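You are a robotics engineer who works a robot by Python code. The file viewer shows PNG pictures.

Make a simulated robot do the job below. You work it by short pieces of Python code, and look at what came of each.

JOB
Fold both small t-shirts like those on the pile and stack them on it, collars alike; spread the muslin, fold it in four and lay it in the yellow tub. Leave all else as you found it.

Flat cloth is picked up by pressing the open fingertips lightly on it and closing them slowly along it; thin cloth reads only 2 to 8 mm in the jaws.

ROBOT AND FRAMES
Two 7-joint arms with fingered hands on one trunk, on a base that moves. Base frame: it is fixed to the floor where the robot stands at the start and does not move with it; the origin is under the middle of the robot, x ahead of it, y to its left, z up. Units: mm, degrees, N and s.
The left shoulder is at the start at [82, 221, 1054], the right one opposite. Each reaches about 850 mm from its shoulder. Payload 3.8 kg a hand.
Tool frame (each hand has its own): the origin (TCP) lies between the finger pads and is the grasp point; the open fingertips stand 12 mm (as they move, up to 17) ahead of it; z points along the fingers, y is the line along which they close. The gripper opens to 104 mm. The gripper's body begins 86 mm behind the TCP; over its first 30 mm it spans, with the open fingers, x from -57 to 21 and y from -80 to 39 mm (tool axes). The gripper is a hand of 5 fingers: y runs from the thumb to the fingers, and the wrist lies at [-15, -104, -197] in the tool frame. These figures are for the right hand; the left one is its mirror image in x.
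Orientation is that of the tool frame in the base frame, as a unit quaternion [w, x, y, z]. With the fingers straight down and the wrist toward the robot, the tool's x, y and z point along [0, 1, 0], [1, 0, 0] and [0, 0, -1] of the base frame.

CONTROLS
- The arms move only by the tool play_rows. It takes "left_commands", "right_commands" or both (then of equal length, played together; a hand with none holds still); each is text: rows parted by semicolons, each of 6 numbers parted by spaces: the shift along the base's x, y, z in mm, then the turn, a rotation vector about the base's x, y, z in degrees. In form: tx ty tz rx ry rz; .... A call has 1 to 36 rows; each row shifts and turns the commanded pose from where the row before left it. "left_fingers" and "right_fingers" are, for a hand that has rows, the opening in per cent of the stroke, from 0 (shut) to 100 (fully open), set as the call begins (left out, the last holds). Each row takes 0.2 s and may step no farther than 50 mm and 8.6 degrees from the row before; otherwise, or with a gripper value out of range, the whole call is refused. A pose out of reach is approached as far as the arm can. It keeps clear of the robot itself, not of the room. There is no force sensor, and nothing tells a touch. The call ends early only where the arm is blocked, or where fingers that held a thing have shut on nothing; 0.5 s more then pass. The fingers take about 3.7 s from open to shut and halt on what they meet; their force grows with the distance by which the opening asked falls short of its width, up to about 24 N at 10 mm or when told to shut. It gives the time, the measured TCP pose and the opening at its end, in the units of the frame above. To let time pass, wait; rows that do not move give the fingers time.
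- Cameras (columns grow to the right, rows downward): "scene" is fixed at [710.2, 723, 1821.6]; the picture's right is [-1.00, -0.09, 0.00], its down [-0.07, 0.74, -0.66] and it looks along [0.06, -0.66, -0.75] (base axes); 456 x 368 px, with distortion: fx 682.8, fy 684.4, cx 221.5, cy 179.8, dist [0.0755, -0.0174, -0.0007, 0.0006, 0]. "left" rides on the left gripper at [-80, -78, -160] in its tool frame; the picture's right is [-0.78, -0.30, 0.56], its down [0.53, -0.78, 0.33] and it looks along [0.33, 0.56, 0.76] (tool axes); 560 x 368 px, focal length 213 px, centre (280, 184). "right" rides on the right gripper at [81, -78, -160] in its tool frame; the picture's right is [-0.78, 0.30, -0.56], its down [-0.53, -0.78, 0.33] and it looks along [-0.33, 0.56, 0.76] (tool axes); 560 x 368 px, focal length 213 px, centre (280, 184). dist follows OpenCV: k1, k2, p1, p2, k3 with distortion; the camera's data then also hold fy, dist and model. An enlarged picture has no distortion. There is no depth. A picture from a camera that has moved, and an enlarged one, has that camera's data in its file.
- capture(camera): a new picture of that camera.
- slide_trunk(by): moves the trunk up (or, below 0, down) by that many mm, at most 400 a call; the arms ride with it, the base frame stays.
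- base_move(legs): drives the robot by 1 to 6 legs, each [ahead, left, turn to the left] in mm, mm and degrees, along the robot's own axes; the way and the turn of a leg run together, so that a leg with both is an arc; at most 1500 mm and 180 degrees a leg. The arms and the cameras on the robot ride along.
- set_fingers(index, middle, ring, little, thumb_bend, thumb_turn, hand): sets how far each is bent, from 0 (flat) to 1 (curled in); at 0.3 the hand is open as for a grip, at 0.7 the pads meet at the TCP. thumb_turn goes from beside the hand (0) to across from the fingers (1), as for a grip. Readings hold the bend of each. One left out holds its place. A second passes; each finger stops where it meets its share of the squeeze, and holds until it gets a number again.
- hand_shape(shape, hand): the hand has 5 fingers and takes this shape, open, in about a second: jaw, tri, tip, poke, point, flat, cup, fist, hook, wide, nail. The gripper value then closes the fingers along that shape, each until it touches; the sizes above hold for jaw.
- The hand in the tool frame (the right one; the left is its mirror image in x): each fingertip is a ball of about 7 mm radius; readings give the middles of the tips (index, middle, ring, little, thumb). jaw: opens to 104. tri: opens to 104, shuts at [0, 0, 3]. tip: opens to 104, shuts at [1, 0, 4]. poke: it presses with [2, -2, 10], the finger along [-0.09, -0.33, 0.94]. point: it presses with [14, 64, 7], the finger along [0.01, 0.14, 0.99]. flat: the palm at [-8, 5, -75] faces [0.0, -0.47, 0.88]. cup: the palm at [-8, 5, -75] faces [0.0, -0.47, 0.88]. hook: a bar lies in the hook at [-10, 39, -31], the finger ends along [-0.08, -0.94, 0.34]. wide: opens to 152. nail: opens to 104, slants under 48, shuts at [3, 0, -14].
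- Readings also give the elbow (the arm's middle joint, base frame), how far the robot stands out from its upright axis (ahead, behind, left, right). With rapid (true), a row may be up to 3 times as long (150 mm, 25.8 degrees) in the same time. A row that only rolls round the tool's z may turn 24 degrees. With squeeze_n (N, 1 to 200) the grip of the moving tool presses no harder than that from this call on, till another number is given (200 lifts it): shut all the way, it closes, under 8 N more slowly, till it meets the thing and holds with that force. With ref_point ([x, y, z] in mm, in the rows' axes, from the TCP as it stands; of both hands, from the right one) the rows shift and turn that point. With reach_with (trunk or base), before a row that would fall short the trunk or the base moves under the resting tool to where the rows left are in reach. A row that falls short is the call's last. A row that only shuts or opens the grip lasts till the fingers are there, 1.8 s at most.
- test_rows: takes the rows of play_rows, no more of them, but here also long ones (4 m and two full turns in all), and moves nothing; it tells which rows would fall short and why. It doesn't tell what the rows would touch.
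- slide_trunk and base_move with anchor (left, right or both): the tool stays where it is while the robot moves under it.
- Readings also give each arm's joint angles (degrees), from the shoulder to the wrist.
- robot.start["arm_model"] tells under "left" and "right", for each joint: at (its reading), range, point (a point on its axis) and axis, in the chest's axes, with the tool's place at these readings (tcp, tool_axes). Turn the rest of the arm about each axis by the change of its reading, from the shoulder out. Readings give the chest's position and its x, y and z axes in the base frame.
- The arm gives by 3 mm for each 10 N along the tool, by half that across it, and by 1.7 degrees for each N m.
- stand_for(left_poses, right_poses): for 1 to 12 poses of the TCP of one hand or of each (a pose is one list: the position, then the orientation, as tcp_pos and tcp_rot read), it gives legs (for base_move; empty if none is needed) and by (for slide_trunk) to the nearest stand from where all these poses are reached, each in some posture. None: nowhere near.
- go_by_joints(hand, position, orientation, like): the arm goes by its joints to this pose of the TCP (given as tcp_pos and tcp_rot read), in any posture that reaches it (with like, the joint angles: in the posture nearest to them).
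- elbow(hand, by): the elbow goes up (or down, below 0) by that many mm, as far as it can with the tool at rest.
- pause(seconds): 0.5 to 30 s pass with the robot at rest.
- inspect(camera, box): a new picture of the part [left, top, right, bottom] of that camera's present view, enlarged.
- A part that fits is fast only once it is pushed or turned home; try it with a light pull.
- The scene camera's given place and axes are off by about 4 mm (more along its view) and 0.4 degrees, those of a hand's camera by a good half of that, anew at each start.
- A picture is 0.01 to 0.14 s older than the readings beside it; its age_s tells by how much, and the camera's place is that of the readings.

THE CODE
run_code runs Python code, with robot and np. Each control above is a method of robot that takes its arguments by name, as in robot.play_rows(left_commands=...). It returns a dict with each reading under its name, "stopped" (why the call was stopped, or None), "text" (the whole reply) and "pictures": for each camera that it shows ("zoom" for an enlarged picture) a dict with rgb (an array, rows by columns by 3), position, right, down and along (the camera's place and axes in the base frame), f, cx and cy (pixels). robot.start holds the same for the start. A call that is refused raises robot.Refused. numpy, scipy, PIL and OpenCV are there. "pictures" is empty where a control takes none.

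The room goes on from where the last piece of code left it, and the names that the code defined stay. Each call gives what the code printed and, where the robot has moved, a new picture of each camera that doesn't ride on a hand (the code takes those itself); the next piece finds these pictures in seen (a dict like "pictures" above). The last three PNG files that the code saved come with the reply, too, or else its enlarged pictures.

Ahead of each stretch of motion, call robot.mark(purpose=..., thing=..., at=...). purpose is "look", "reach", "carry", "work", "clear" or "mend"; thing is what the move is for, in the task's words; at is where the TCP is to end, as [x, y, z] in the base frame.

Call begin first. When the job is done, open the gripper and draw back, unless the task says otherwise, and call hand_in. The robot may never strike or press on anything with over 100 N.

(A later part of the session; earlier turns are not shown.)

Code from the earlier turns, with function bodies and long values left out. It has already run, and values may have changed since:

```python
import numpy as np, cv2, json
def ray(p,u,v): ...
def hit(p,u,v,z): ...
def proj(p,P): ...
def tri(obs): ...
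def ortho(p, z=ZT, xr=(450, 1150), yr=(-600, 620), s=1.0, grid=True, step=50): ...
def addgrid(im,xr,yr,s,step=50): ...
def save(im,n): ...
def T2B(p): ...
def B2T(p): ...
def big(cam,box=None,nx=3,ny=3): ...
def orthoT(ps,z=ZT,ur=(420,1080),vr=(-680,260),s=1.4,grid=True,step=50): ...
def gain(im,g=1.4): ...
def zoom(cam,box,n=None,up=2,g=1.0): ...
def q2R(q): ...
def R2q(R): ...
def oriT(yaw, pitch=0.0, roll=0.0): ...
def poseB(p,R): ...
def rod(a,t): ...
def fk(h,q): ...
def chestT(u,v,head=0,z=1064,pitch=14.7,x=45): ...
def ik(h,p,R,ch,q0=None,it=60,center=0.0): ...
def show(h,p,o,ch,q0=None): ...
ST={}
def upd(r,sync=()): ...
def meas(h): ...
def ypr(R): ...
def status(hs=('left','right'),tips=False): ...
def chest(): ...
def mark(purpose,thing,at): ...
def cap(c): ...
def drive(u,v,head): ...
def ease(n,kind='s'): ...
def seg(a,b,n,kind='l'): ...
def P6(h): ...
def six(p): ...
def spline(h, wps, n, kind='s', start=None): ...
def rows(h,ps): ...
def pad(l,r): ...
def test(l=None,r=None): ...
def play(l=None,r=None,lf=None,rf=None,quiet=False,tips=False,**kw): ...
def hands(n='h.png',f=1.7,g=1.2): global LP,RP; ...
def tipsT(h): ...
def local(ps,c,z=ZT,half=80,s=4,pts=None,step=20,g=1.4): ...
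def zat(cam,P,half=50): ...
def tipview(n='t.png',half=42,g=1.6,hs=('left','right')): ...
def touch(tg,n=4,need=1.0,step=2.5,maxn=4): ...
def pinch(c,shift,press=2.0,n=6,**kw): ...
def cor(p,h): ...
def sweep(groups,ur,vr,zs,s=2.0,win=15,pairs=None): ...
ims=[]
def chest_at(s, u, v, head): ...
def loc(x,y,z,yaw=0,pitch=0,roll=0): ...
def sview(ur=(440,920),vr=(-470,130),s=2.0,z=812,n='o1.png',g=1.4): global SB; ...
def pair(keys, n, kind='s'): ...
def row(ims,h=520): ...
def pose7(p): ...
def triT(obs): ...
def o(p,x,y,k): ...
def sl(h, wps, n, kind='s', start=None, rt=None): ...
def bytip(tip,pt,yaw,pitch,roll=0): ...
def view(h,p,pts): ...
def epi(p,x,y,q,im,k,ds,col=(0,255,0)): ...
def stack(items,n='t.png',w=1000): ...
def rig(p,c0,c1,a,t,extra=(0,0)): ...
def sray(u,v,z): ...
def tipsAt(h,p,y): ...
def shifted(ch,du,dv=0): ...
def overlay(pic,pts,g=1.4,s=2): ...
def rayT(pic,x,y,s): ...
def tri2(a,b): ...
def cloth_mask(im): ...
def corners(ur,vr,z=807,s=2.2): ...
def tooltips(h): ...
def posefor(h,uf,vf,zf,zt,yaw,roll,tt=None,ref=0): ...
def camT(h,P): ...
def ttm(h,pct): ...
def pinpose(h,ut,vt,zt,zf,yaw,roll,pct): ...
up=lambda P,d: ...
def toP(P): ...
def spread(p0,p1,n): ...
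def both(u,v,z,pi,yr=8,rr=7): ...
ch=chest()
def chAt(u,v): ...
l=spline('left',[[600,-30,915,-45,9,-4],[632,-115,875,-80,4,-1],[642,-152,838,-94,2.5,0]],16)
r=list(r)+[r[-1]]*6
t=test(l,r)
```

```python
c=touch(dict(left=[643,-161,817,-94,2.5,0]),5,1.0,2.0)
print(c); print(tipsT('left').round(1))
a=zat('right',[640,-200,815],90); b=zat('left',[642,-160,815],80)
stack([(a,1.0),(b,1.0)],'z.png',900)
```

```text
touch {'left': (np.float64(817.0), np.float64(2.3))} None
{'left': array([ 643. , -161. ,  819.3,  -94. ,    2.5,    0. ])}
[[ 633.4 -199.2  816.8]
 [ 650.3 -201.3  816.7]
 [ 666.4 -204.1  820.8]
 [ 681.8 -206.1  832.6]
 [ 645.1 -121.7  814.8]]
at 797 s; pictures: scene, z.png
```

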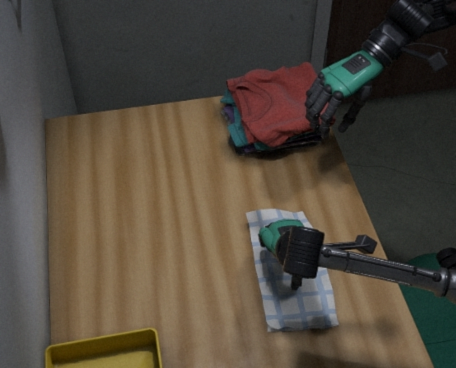

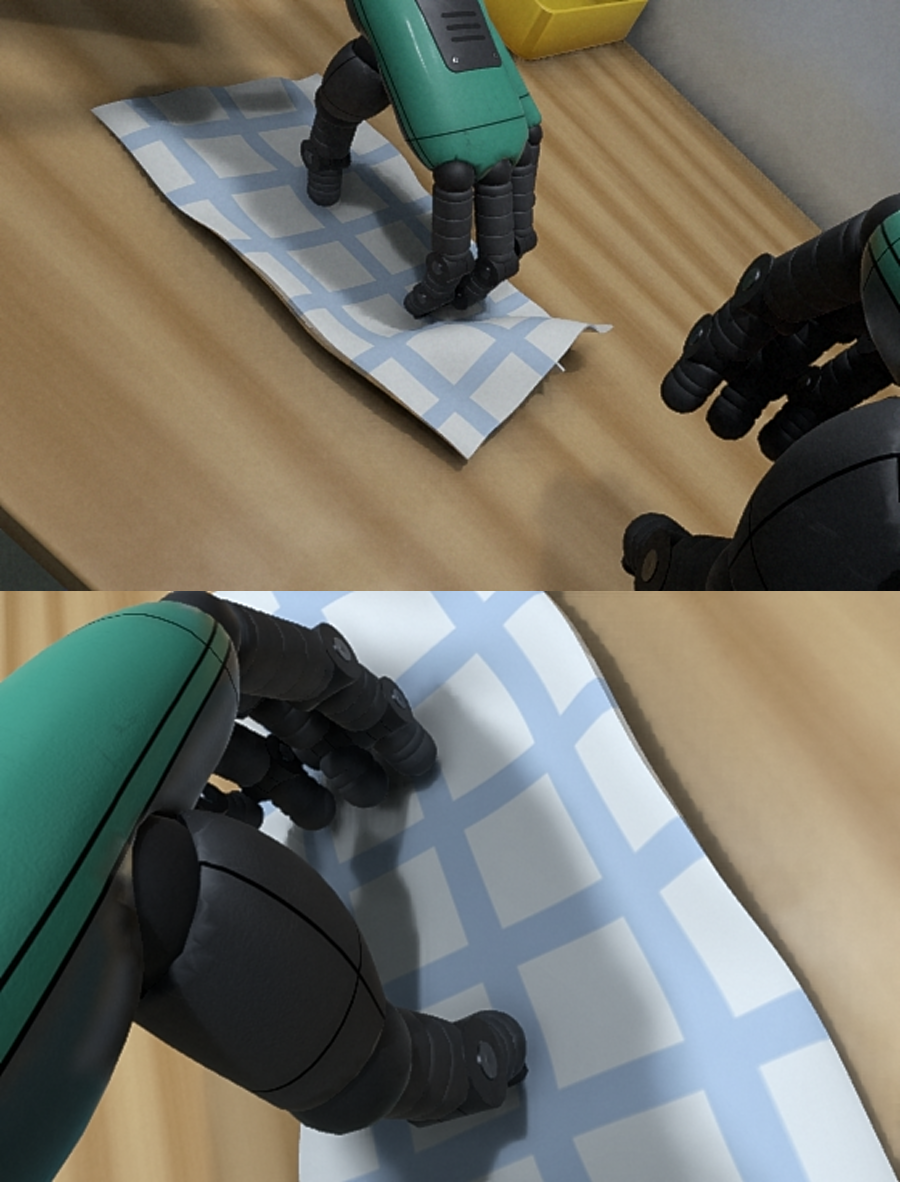

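```python
mark('work','muslin: gather the middle line in the pinch',[643,-161,816])
l=spline('left',[[643,-161,816.2,-94,1.2,0]],2)
play(l,None,quiet=True)
print(tipsT('left').round(1)[[0,1,4]])
l=spline('left',[[643,-161,815.8,-94,3,0]],13,'l')
play(l,None,lf=0,tips=True)
print(tipsT('left').round(1)[[0,1,4]])
a=zat('right',[640,-170,825],100); b=zat('left',[642,-160,820],80)
stack([(a,1.0),(b,1.0)],'z.png',900)
```

```text
[[ 633.1 -198.6  815.3]
 [ 650.5 -200.3  816.2]
 [ 644.9 -124.8  815. ]]
t 801.0 stopped None base [  56. -229.] 0.0 chest [  66. -227. 1154.] [-227.0, 230.0]
  left [ 642.6 -162.7  819.2] [-94.    2.9   0.3] dev [-0.4 -1.7  3.4] w 5.3 q [ 66.  19. -52.  55.  88. -78. -72.] elb [ 358.   67. 1016.]
    tips [[-6.2, 10.2, 4.3], [10.5, 8.8, 3.9], [28.4, 4.7, 1.3], [41.8, 4.6, -11.5], [-1.9, -3.1, -0.1]] [0.66, 0.68, 0.7, 0.71, 0.68, 1.0]
[[ 635.7 -172.7  815.4]
 [ 652.4 -172.4  815.8]
 [ 640.9 -159.5  819.1]]
at 801 s; pictures: scene, z.png
```

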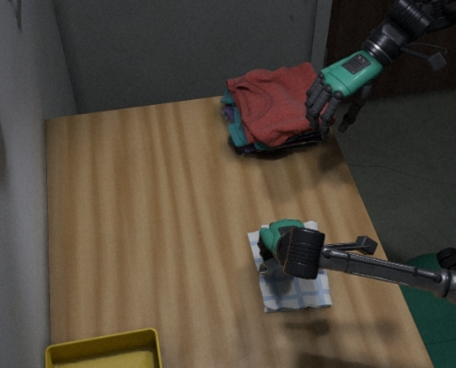

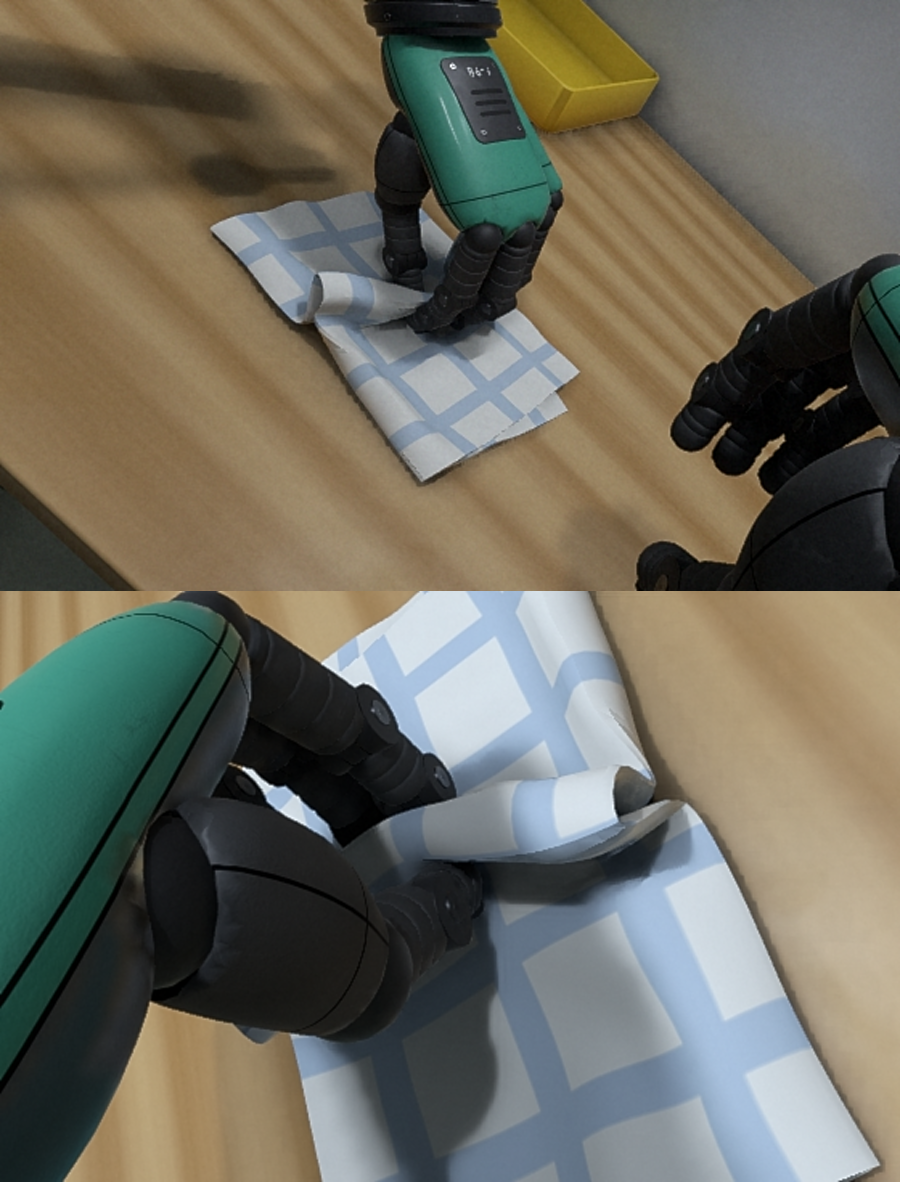

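```python
mark('work','muslin: lift at the middle so it folds in four',[643,-161,935])
l=spline('left',[[643,-161,850,-94,3,0],[643,-160,935,-92,3,0]],14)
t=test(l,None)
if t['text'].startswith('every'):
    play(l,None,tips=True)
    a=zat('right',[640,-160,885],100); b=zat('left',[642,-160,900],85); s_=zat('scene',[640,-155,880],90)
    stack([(a,1.1),(b,1.1)],'z.png',900); stack([(s_,1.4)],'z2.png',800)
```

```text
left 14 max step 10.6 mm 0.3 deg
every row is in reach
left fingertips at the last pose, as now bent (base frame): [[659.0, 7.0, 930.0], [675.0, 13.0, 931.0], [691.0, 21.0, 934.0], [704.0, 25.0, 947.0], [660.0, 22.0, 935.0]]
t 804.3 stopped None base [  56. -229.] 0.0 chest [  67. -227. 1154.] [-227.0, 230.0]
  left [ 643.2 -162.   934.7] [-92.1   2.9   0.2] dev [ 0.2 -2.  -0.3] w 4.8 q [ 74.  22. -50.  64.  91. -86. -60.] elb [ 369.   85. 1055.]
    tips [[-6.2, 10.2, 4.3], [10.5, 8.8, 3.9], [27.6, 3.7, 1.1], [42.9, 4.1, -12.7], [-2.2, -4.5, 0.1]] [0.66, 0.68, 0.71, 0.71, 0.68, 1.0]
at 806 s; pictures: scene, z.png, z2.png
```

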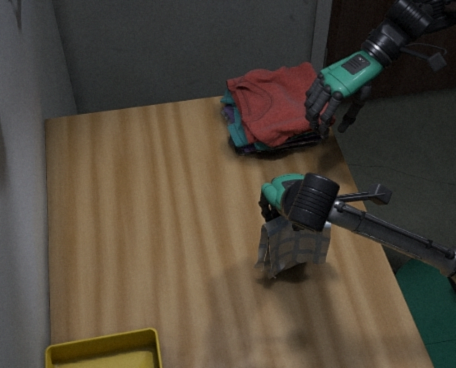

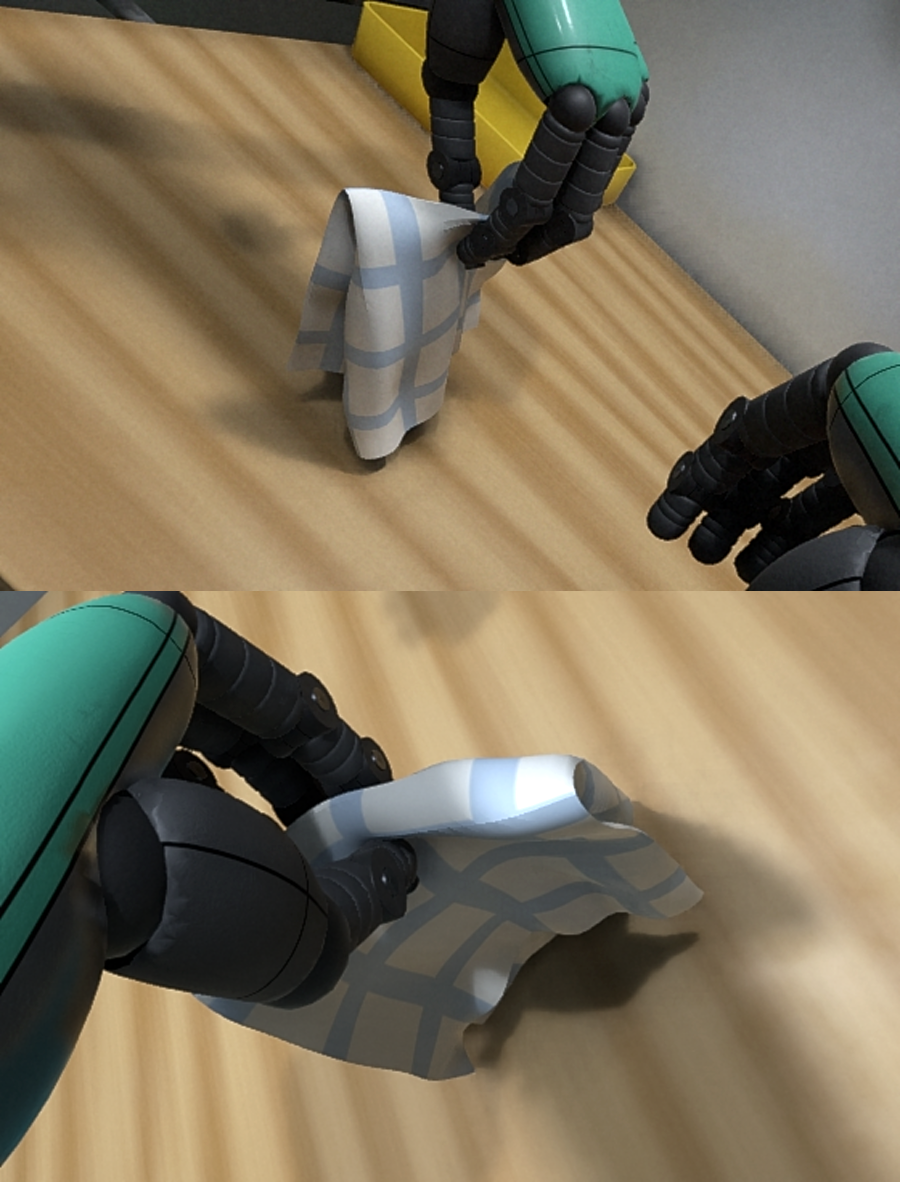

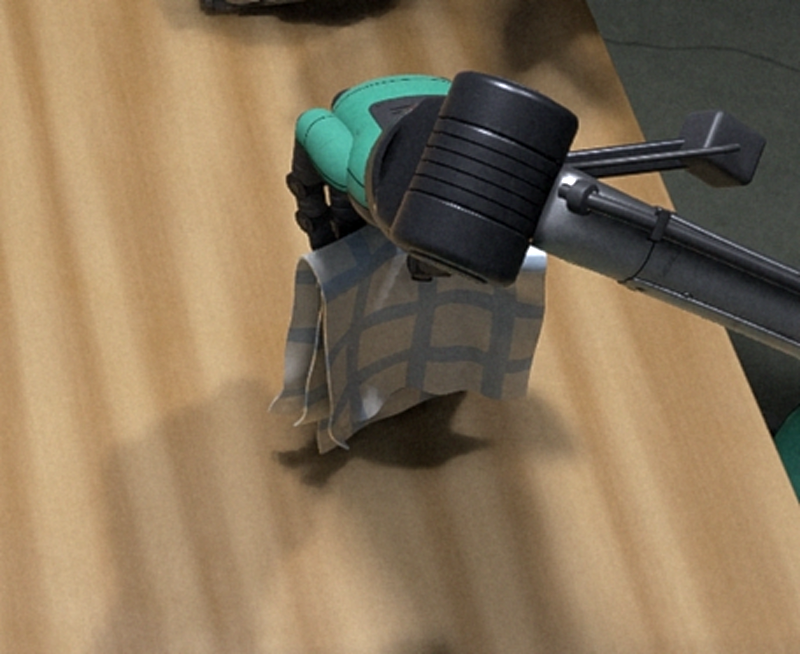

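```python
hands()
stack([(LP,1.5),(RP,1.5)],'h.png',1000)
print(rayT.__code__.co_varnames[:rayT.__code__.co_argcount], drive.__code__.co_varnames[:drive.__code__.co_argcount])
for z in (0,200,300):
    a=local([RP],[450,-230],z,330,1.3,None,50,2.0)
    ims=[a] if z==0 else ims+[a]
save(np.hstack(ims[::2]),'o1.png')
```

```text
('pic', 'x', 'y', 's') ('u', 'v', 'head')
at 806 s; pictures: h.png, o1.png
```

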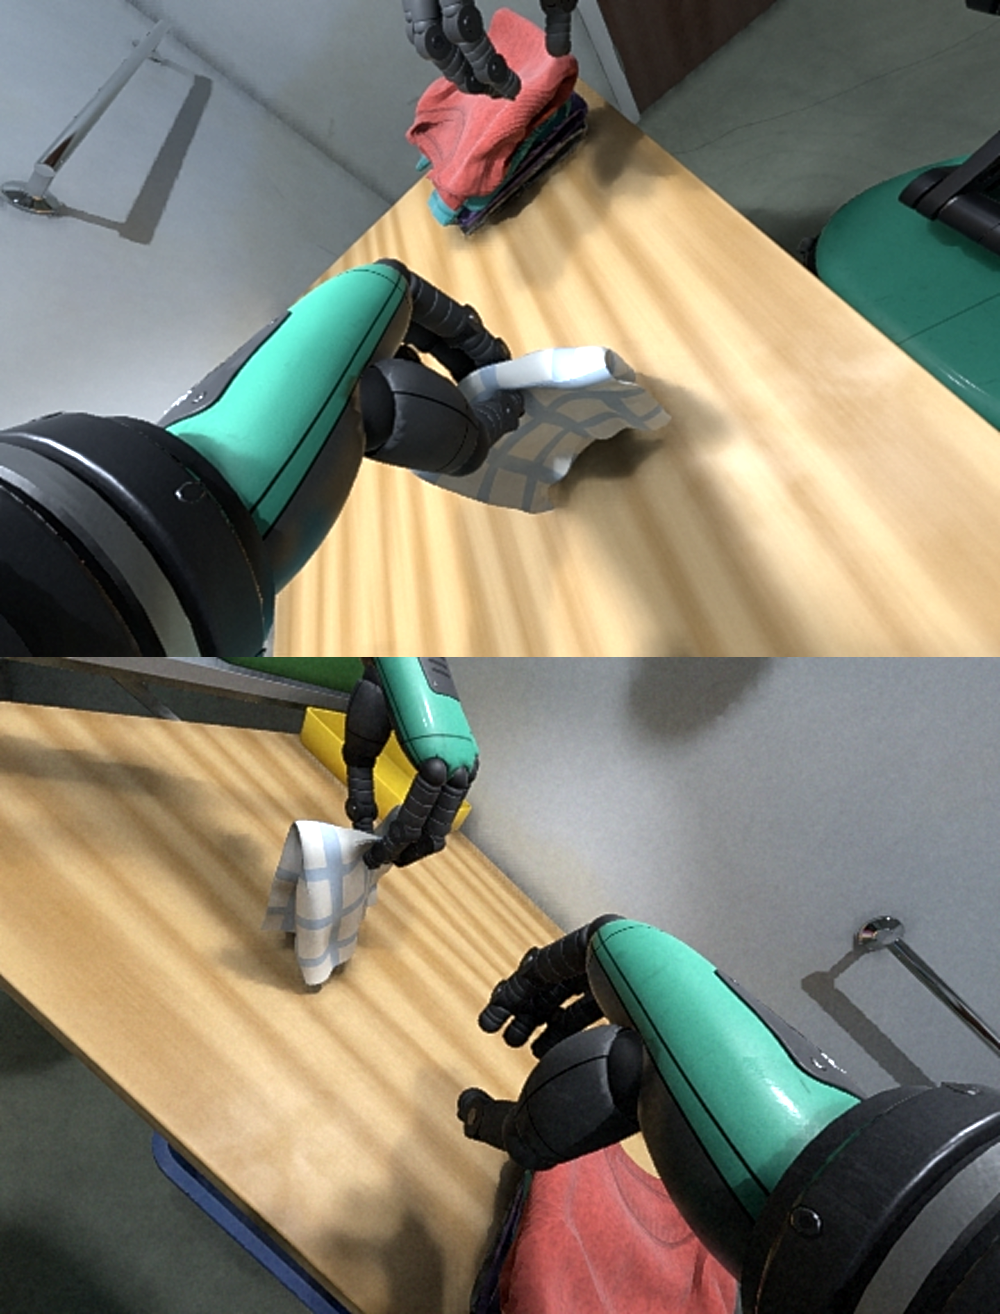

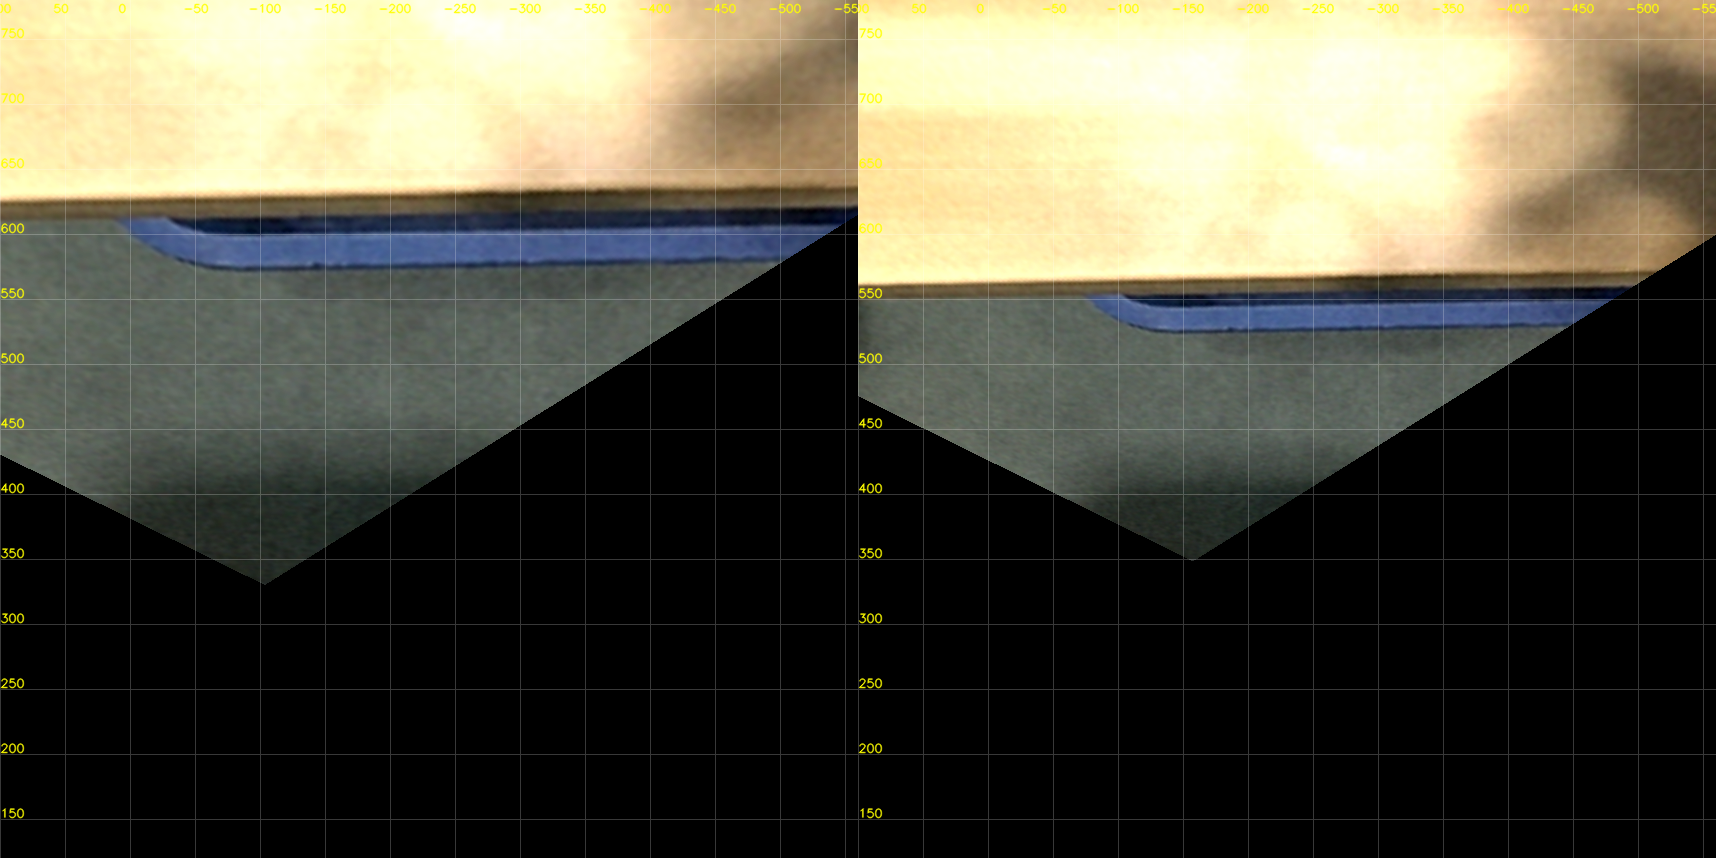

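```python
mark('carry','muslin: carry it folded in four to the yellow tub',[925,47,1000])
l=spline('left',[[680,-115,965,-62,9,0],[750,-35,992,-22,19,0],[803,18,1000,0,25,0]],20)
t=test(l,None)
if t['text'].startswith('every'):
    play(l,None)
    leg=drive(178,-200,0); print(leg)
    res=robot.base_move(legs=[leg]); upd(res,('left','right')); status(); print(res['stopped'], ST['stands out'])
    hands()
    a=local([LP],[970,47],858,150,2.8,None,20,1.0); save(a,'o1.png')
```

```text
left 20 max step 16.1 mm 5.9 deg
every row is in reach
left fingertips at the last pose, as now bent (base frame): [[781.0, 232.0, 1000.0], [774.0, 248.0, 1000.0], [764.0, 262.0, 1001.0], [755.0, 275.0, 1012.0], [765.0, 232.0, 998.0]]
t 810.2 stopped None base [  56. -229.] 0.0 chest [  67. -227. 1154.] [-227.0, 230.0]
  left [803.   17.2 999.5] [-0.1 24.8 -0.2] dev [ 0.  -0.8 -0.5] w 4.5 q [ 68.  36. -44.  78.  30. -53.  32.] elb [ 332.  151. 1044.]
[121.70451667191526, 29.29123087649326, 0.0]
t 812.5 stopped None base [ 179. -198.] 0.5 chest [ 188. -196. 1154.] [-227.0, 229.0]
  left [923.3  50.9 999. ] [ 0.  24.8 -0.1] dev [0. 0. 0.] w 4.5 q [ 68.  36. -44.  78.  30. -53.  32.] elb [ 450.  183. 1044.]
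  right [ 656.  -291.4  958.8] [20.4 16.   3.9] dev [0. 0. 0.] w 30.0 q [ 34.  43. -29. 134.  33. -76.  35.] elb [ 350. -606.  960.]
None [780.0, 340.0, 460.0, 480.0]
at 814 s; pictures: scene, h.png, o1.png
```

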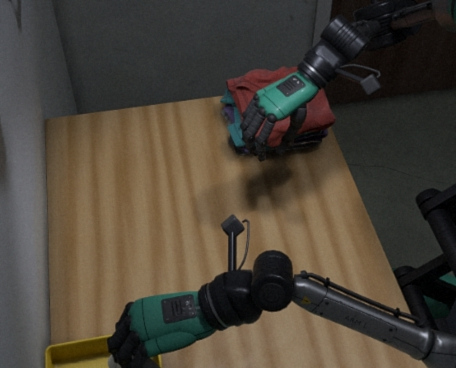

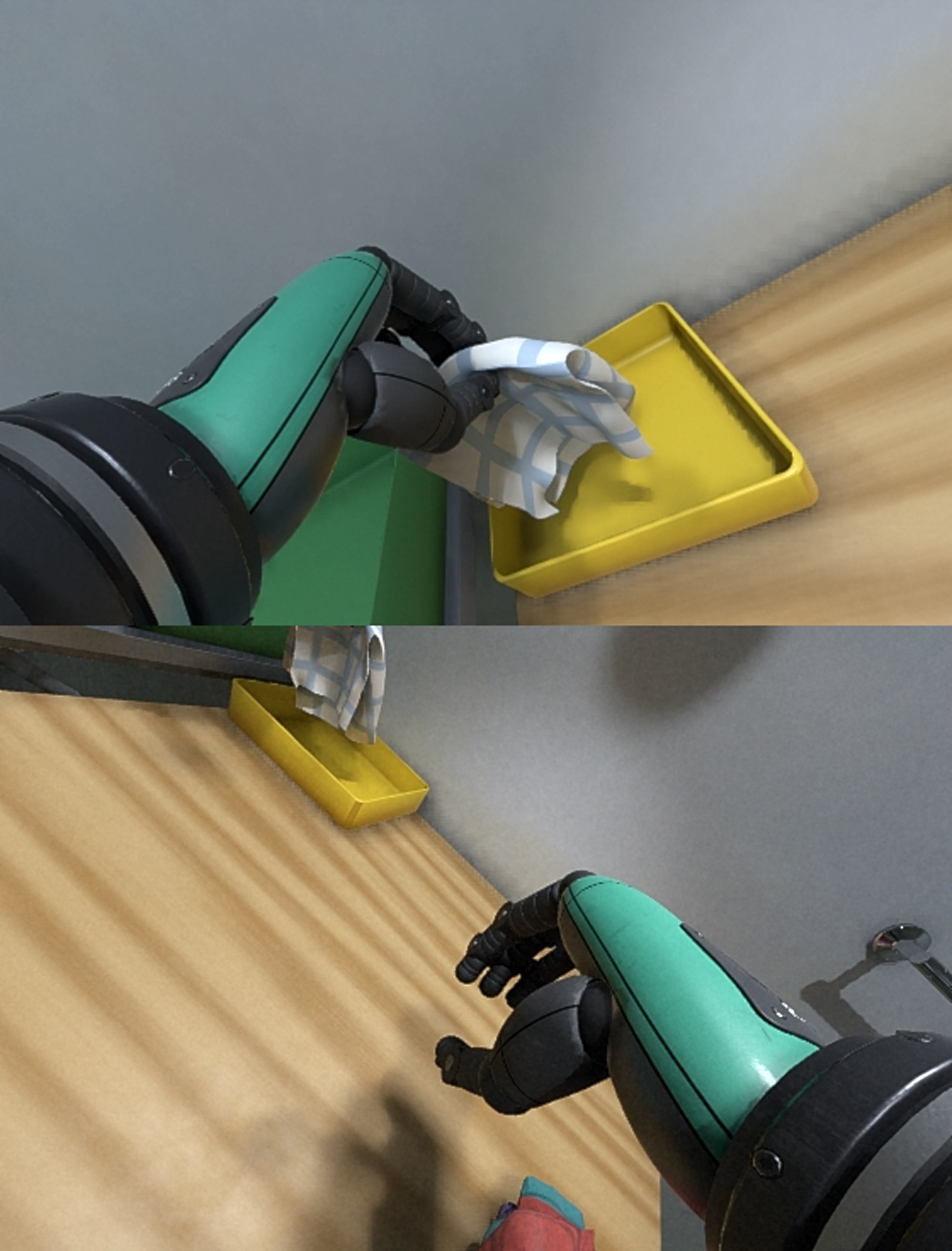

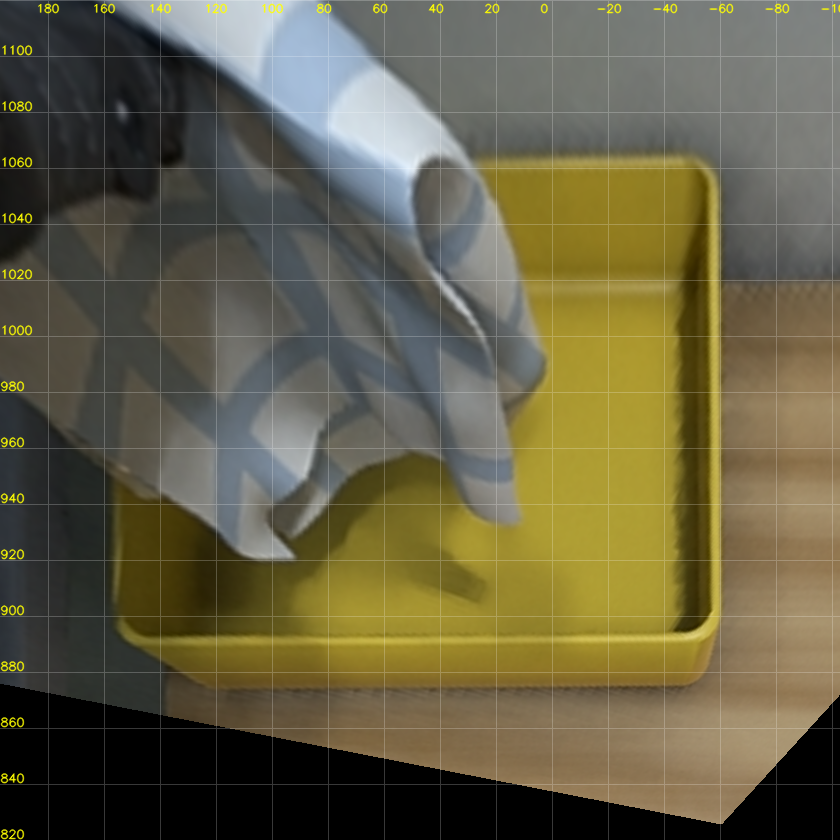

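```python
mark('carry','muslin: lay it in the yellow tub',[950,48,836])
l=spline('left',[[975,50,988,0,37,0],[1015,50,955,0,48,0]],10)
t=test(l,None)
if t['text'].startswith('every'):
    play(l,None)
    a=zat('right',[1005,45,890],95); b=zat('left',[1010,45,890],100)
    stack([(a,1.2),(b,1.1)],'z.png',1000)
```

```text
left 10 max step 12.5 mm 2.9 deg
every row is in reach
left fingertips at the last pose, as now bent (base frame): [[974.0, 321.0, 961.0], [968.0, 337.0, 960.0], [958.0, 351.0, 958.0], [945.0, 363.0, 967.0], [960.0, 321.0, 953.0]]
t 816.6 stopped None base [ 179. -198.] 0.4 chest [ 187. -197. 1155.] [-227.0, 229.0]
  left [1013.7   50.   955.3] [ 0.1 48.   0. ] dev [-1.3 -0.   0.3] w 4.5 q [ 63.  18. -32.  48.  -9. -14.  45.] elb [ 470.  102. 1007.]
at 817 s; pictures: scene, z.png
```

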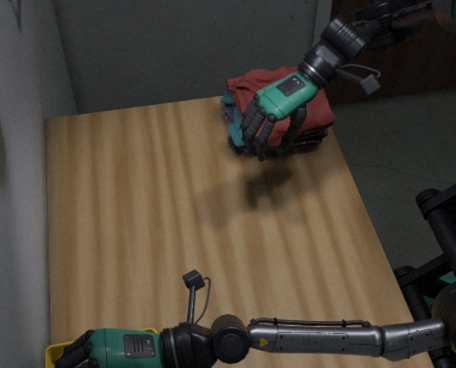

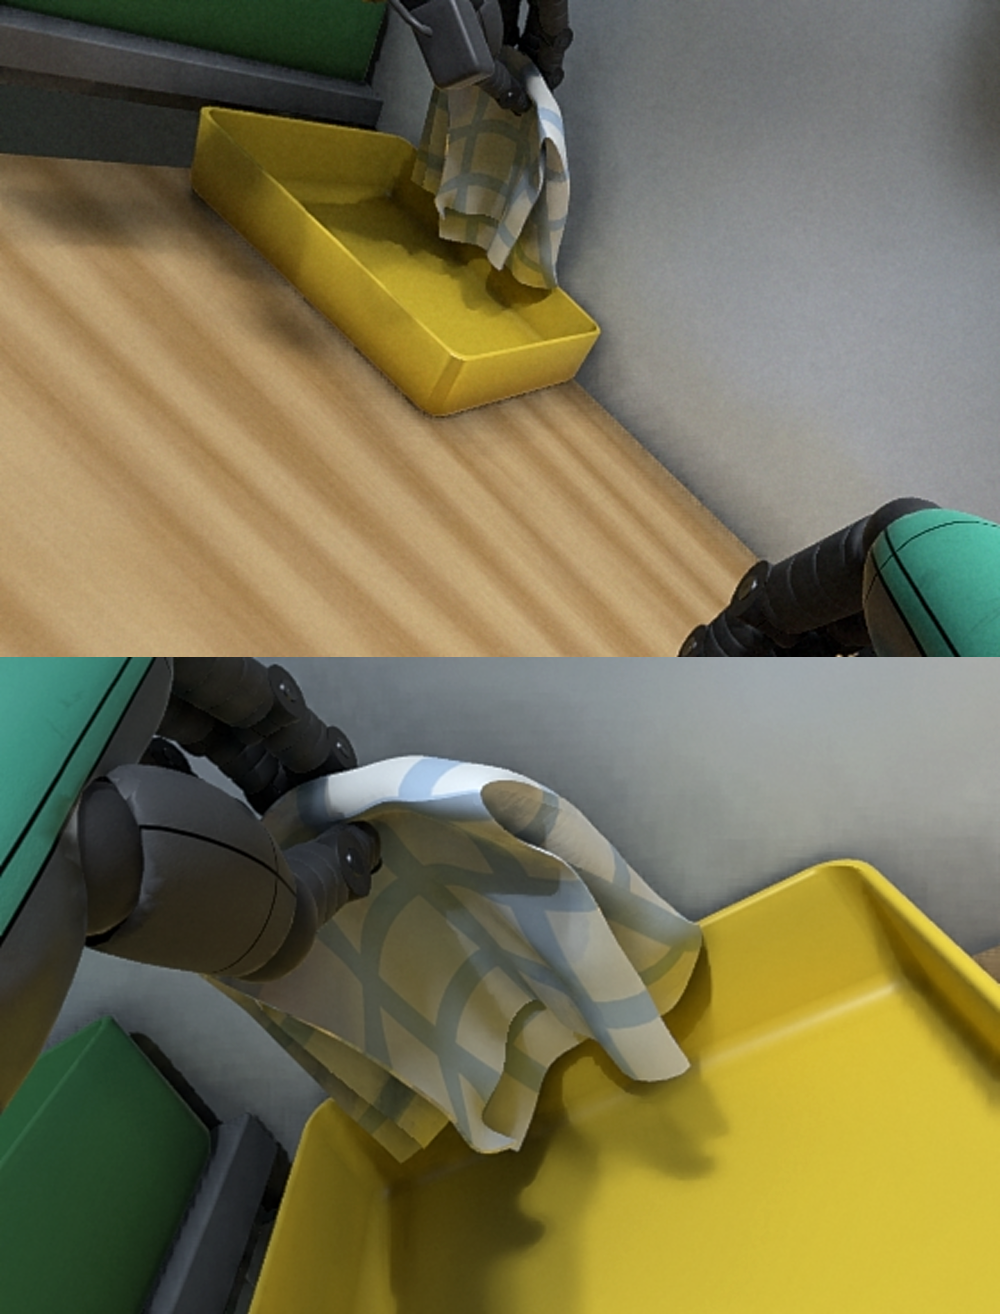

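```python
l=spline('left',[[1016,50,933,0,45,0],[1000,50,920,0,41,0],[970,50,908,0,35,0],[940,50,893,0,29,0]],13)
t=test(l,None)
if t['text'].startswith('every'):
    play(l,None)
    a=zat('right',[965,45,860],95); b=zat('left',[965,45,850],100)
    stack([(a,1.2),(b,1.1)],'z.png',1000)
```

```text
left 13 max step 11.2 mm 2.0 deg
every row is in reach
left fingertips at the last pose, as now bent (base frame): [[903.0, 301.0, 895.0], [896.0, 317.0, 895.0], [886.0, 330.0, 895.0], [876.0, 343.0, 906.0], [887.0, 300.0, 892.0]]
t 819.9 stopped None base [ 179. -198.] 0.4 chest [ 187. -197. 1155.] [-227.0, 229.0]
  left [938.7  49.8 893.9] [ 0.3 29.1 -0.1] dev [-1.3 -0.2  0.9] w 4.5 q [ 59.  32. -46.  69.  17. -36.  40.] elb [ 438.  165. 1004.]
at 820 s; pictures: scene, z.png
```

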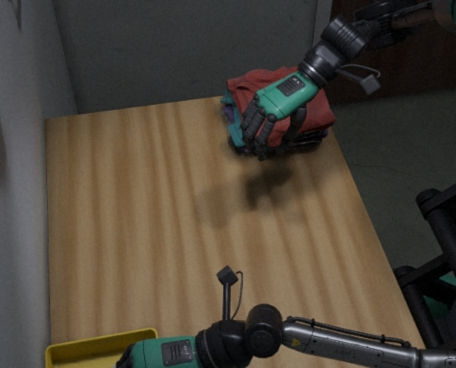

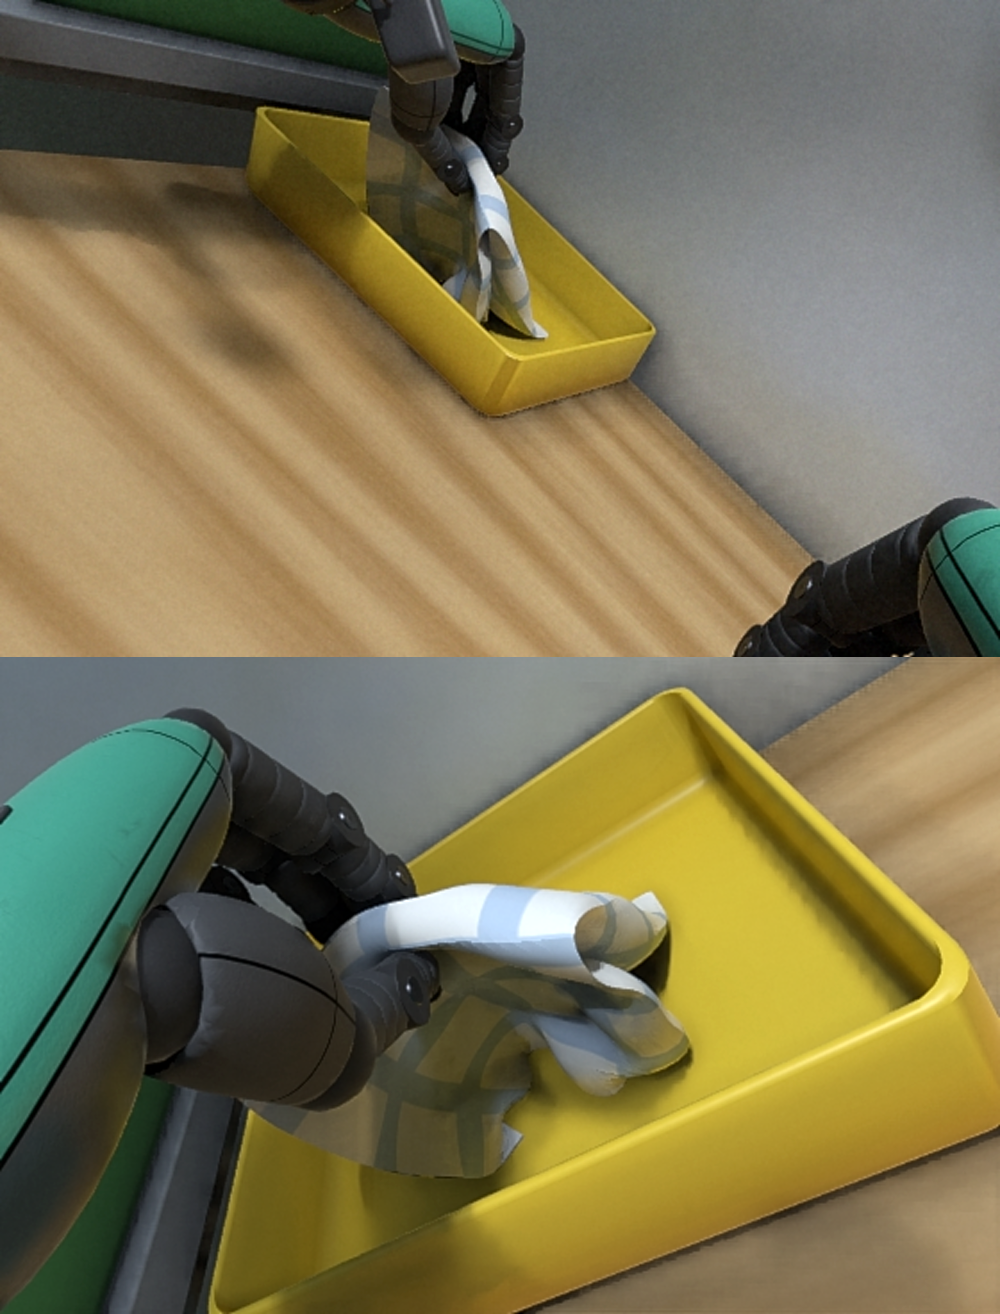

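```python
b=zat('left',[945,40,835],55); a=zat('right',[950,40,850],50)
stack([(b,1.5),(a,1.5)],'z.png',1000)
```

```text
at 820 s; pictures: z.png
```

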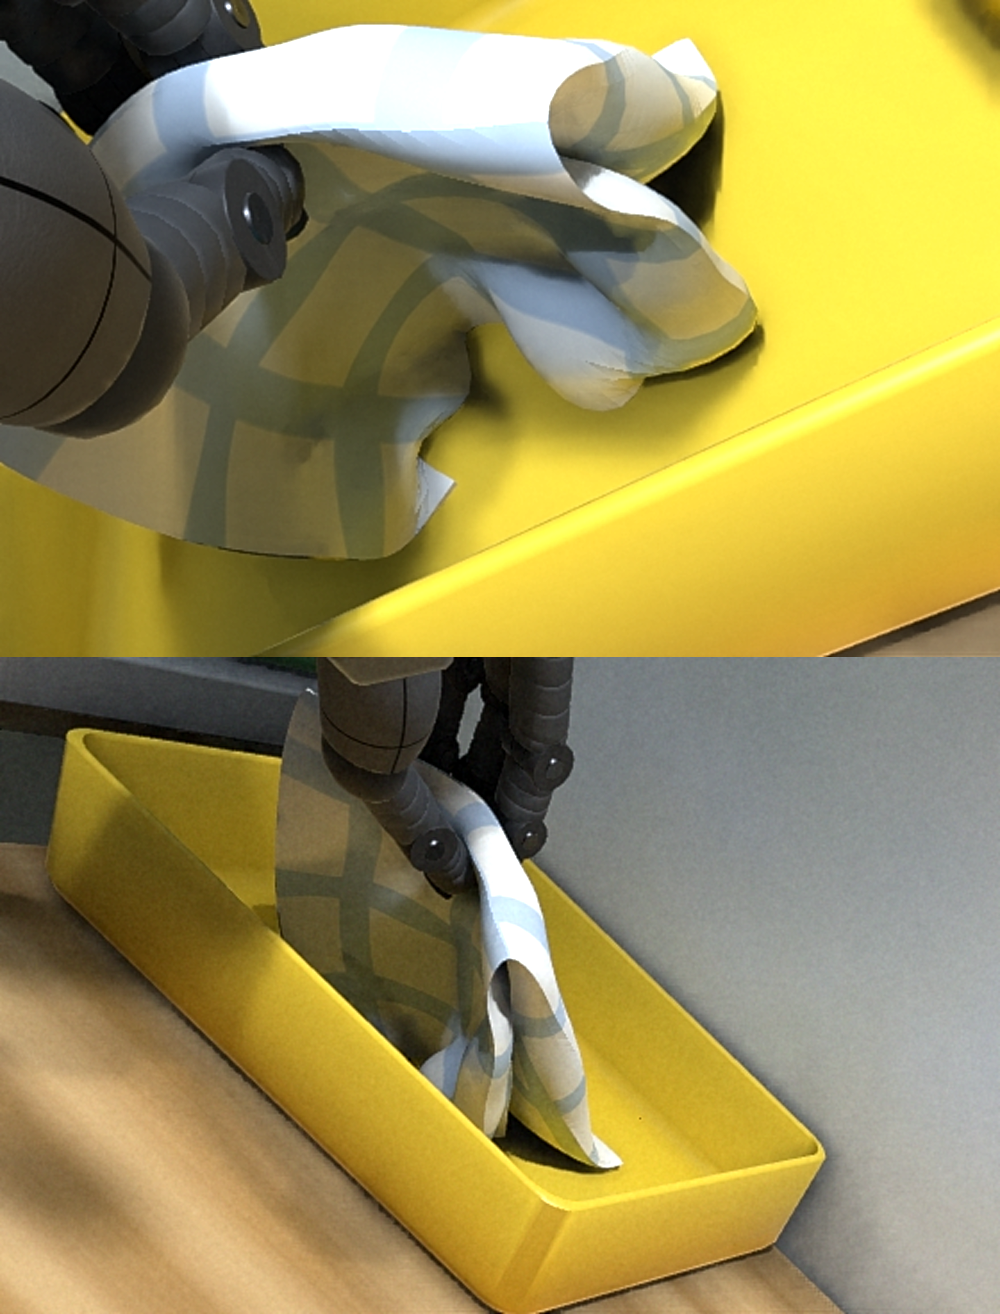

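```python
l=spline('left',[[920,50,884,-7,26,0],[905,50,874,-14,23,0]],7)
t=test(l,None)
if t['text'].startswith('every'):
    play(l,None)
    a=zat('right',[940,45,850],75); b=zat('left',[940,45,845],85)
    stack([(a,1.2),(b,1.1)],'z.png',1000)
```

```text
left 7 max step 7.2 mm 2.7 deg
every row is in reach
left fingertips at the last pose, as now bent (base frame): [[868.0, 288.0, 875.0], [866.0, 305.0, 875.0], [859.0, 321.0, 876.0], [854.0, 336.0, 888.0], [853.0, 292.0, 873.0]]
t 821.9 stopped None base [ 179. -198.] 0.4 chest [ 187. -197. 1155.] [-227.0, 229.0]
  left [903.5  49.4 875.3] [-13.9  23.2  -0.1] dev [-1.5 -0.6  1.3] w 4.5 q [ 62.  42. -54.  72.  50. -32.  15.] elb [ 423.  203. 1025.]
at 822 s; pictures: scene, z.png
```

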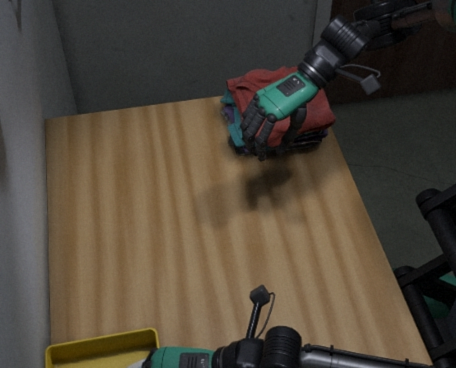

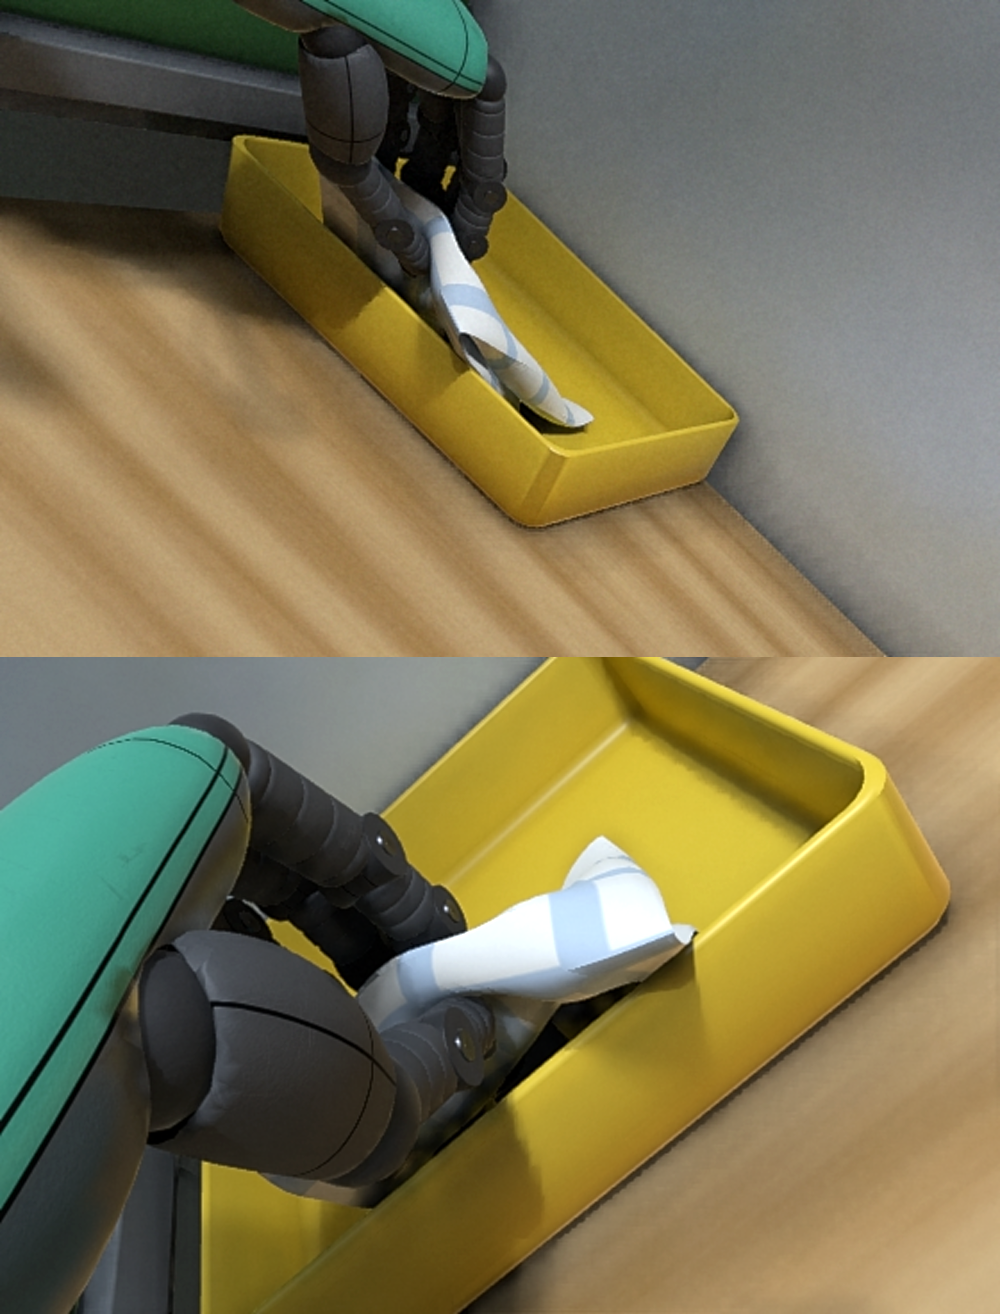

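```python
l=spline('left',[[915,50,866,-14,18,0],[925,50,853,-14,13,0],[934,50,840,-14,10,0]],9)
t=test(l,None)
if t['text'].startswith('every'):
    play(l,None)
    a=zat('right',[950,45,835],75); b=zat('left',[955,40,830],85)
    stack([(a,1.2),(b,1.1)],'z.png',1000)
```

```text
left 9 max step 6.7 mm 1.8 deg
every row is in reach
left fingertips at the last pose, as now bent (base frame): [[896.0, 296.0, 838.0], [893.0, 313.0, 838.0], [887.0, 329.0, 841.0], [885.0, 344.0, 853.0], [880.0, 299.0, 840.0]]
t 824.1 stopped None base [ 179. -198.] 0.4 chest [ 187. -197. 1155.] [-227.0, 229.0]
  left [932.3  49.2 841.5] [-14.2  10.4  -0.1] dev [-1.7 -0.8  1.5] w 4.5 q [ 72.  27. -57.  45.  63. -40.  -4.] elb [ 476.  136. 1046.]
at 824 s; pictures: scene, z.png
```

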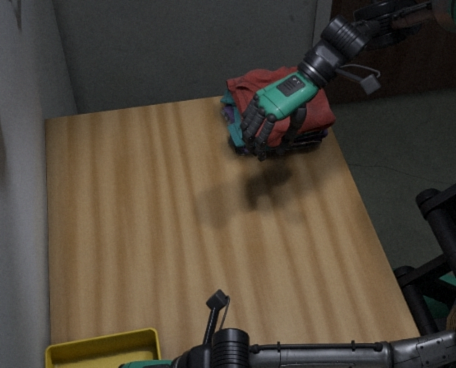

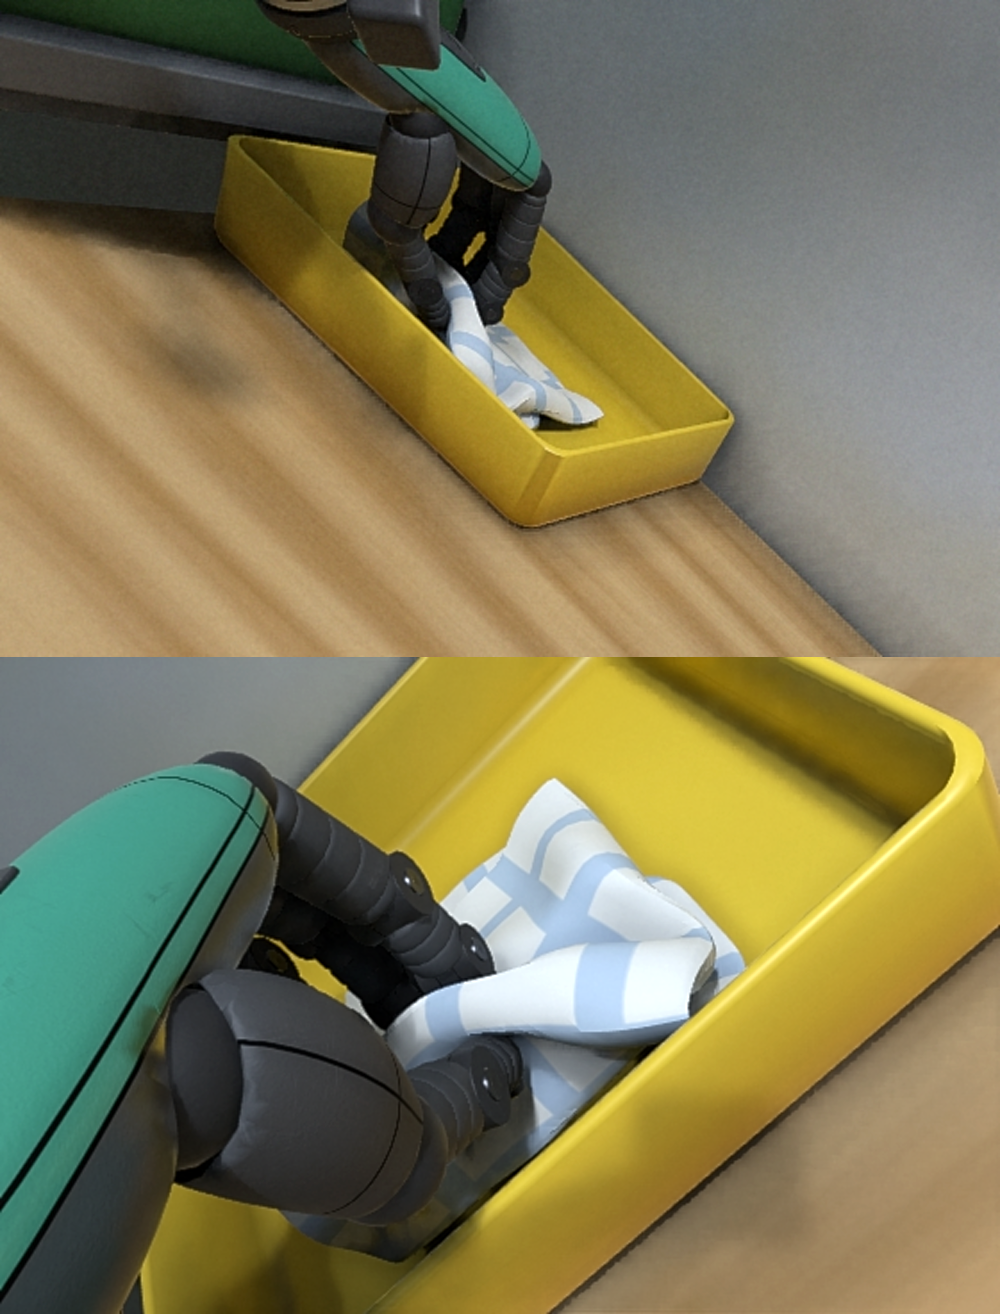

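```python
mark('mend','muslin: hang it again to lay it flat',[1005,50,940])
print(ST['left_bend'])
res=robot.set_fingers(middle=0.58,ring=0.55,little=0.55,hand='left'); 
for k_,v_ in res.items():
    if k_!='pictures': ST[k_]=v_
print(res['text'][:600]); print(tooltips('left').round(1))
b=zat('left',[935,48,840],50); stack([(b,1.3)],'z.png',900)
```

```text
[0.66, 0.69, 0.71, 0.71, 0.68, 1.0]
clock: 825.4
left_tcp_pos: [883.6, 301.9, 840.4]
left_tcp_rot: [0.061, 0.694, 0.715, 0.061]
left_grip_width: 0.0
left_shape: fingers
left_bend: [0.66, 0.57, 0.56, 0.57, 0.75, 1.0]
left_fingertips: [[-6.2, 10.2, 4.3], [11.0, 23.3, 3.7], [27.0, 25.8, -0.1], [42.1, 27.4, -11.7], [-1.7, -1.7, 0.2]]
left_joint angles: [72.5, 26.6, -56.6, 43.8, 63.1, -40.6, -5.0]
left_elbow: [423.1, 259.0, 1047.0]
right_tcp_pos: [709.9, -102.5, 959.3]
right_tcp_rot: [0.033, 0.444, 0.885, 0.139]
right_grip_width: 30.0
right_shape: jaw
right_bend: [0.59, 0.59, 0.59, 0.59, 0.58, 1.0]
right_fingertips: [[5.9, 20.1, 4.2]
[[ -6.2  10.2   4.3]
 [ 11.   23.3   3.7]
 [ 27.   25.8  -0.1]
 [ 42.1  27.4 -11.7]
 [ -1.7  -1.7   0.2]]
at 825 s; pictures: scene, z.png
```

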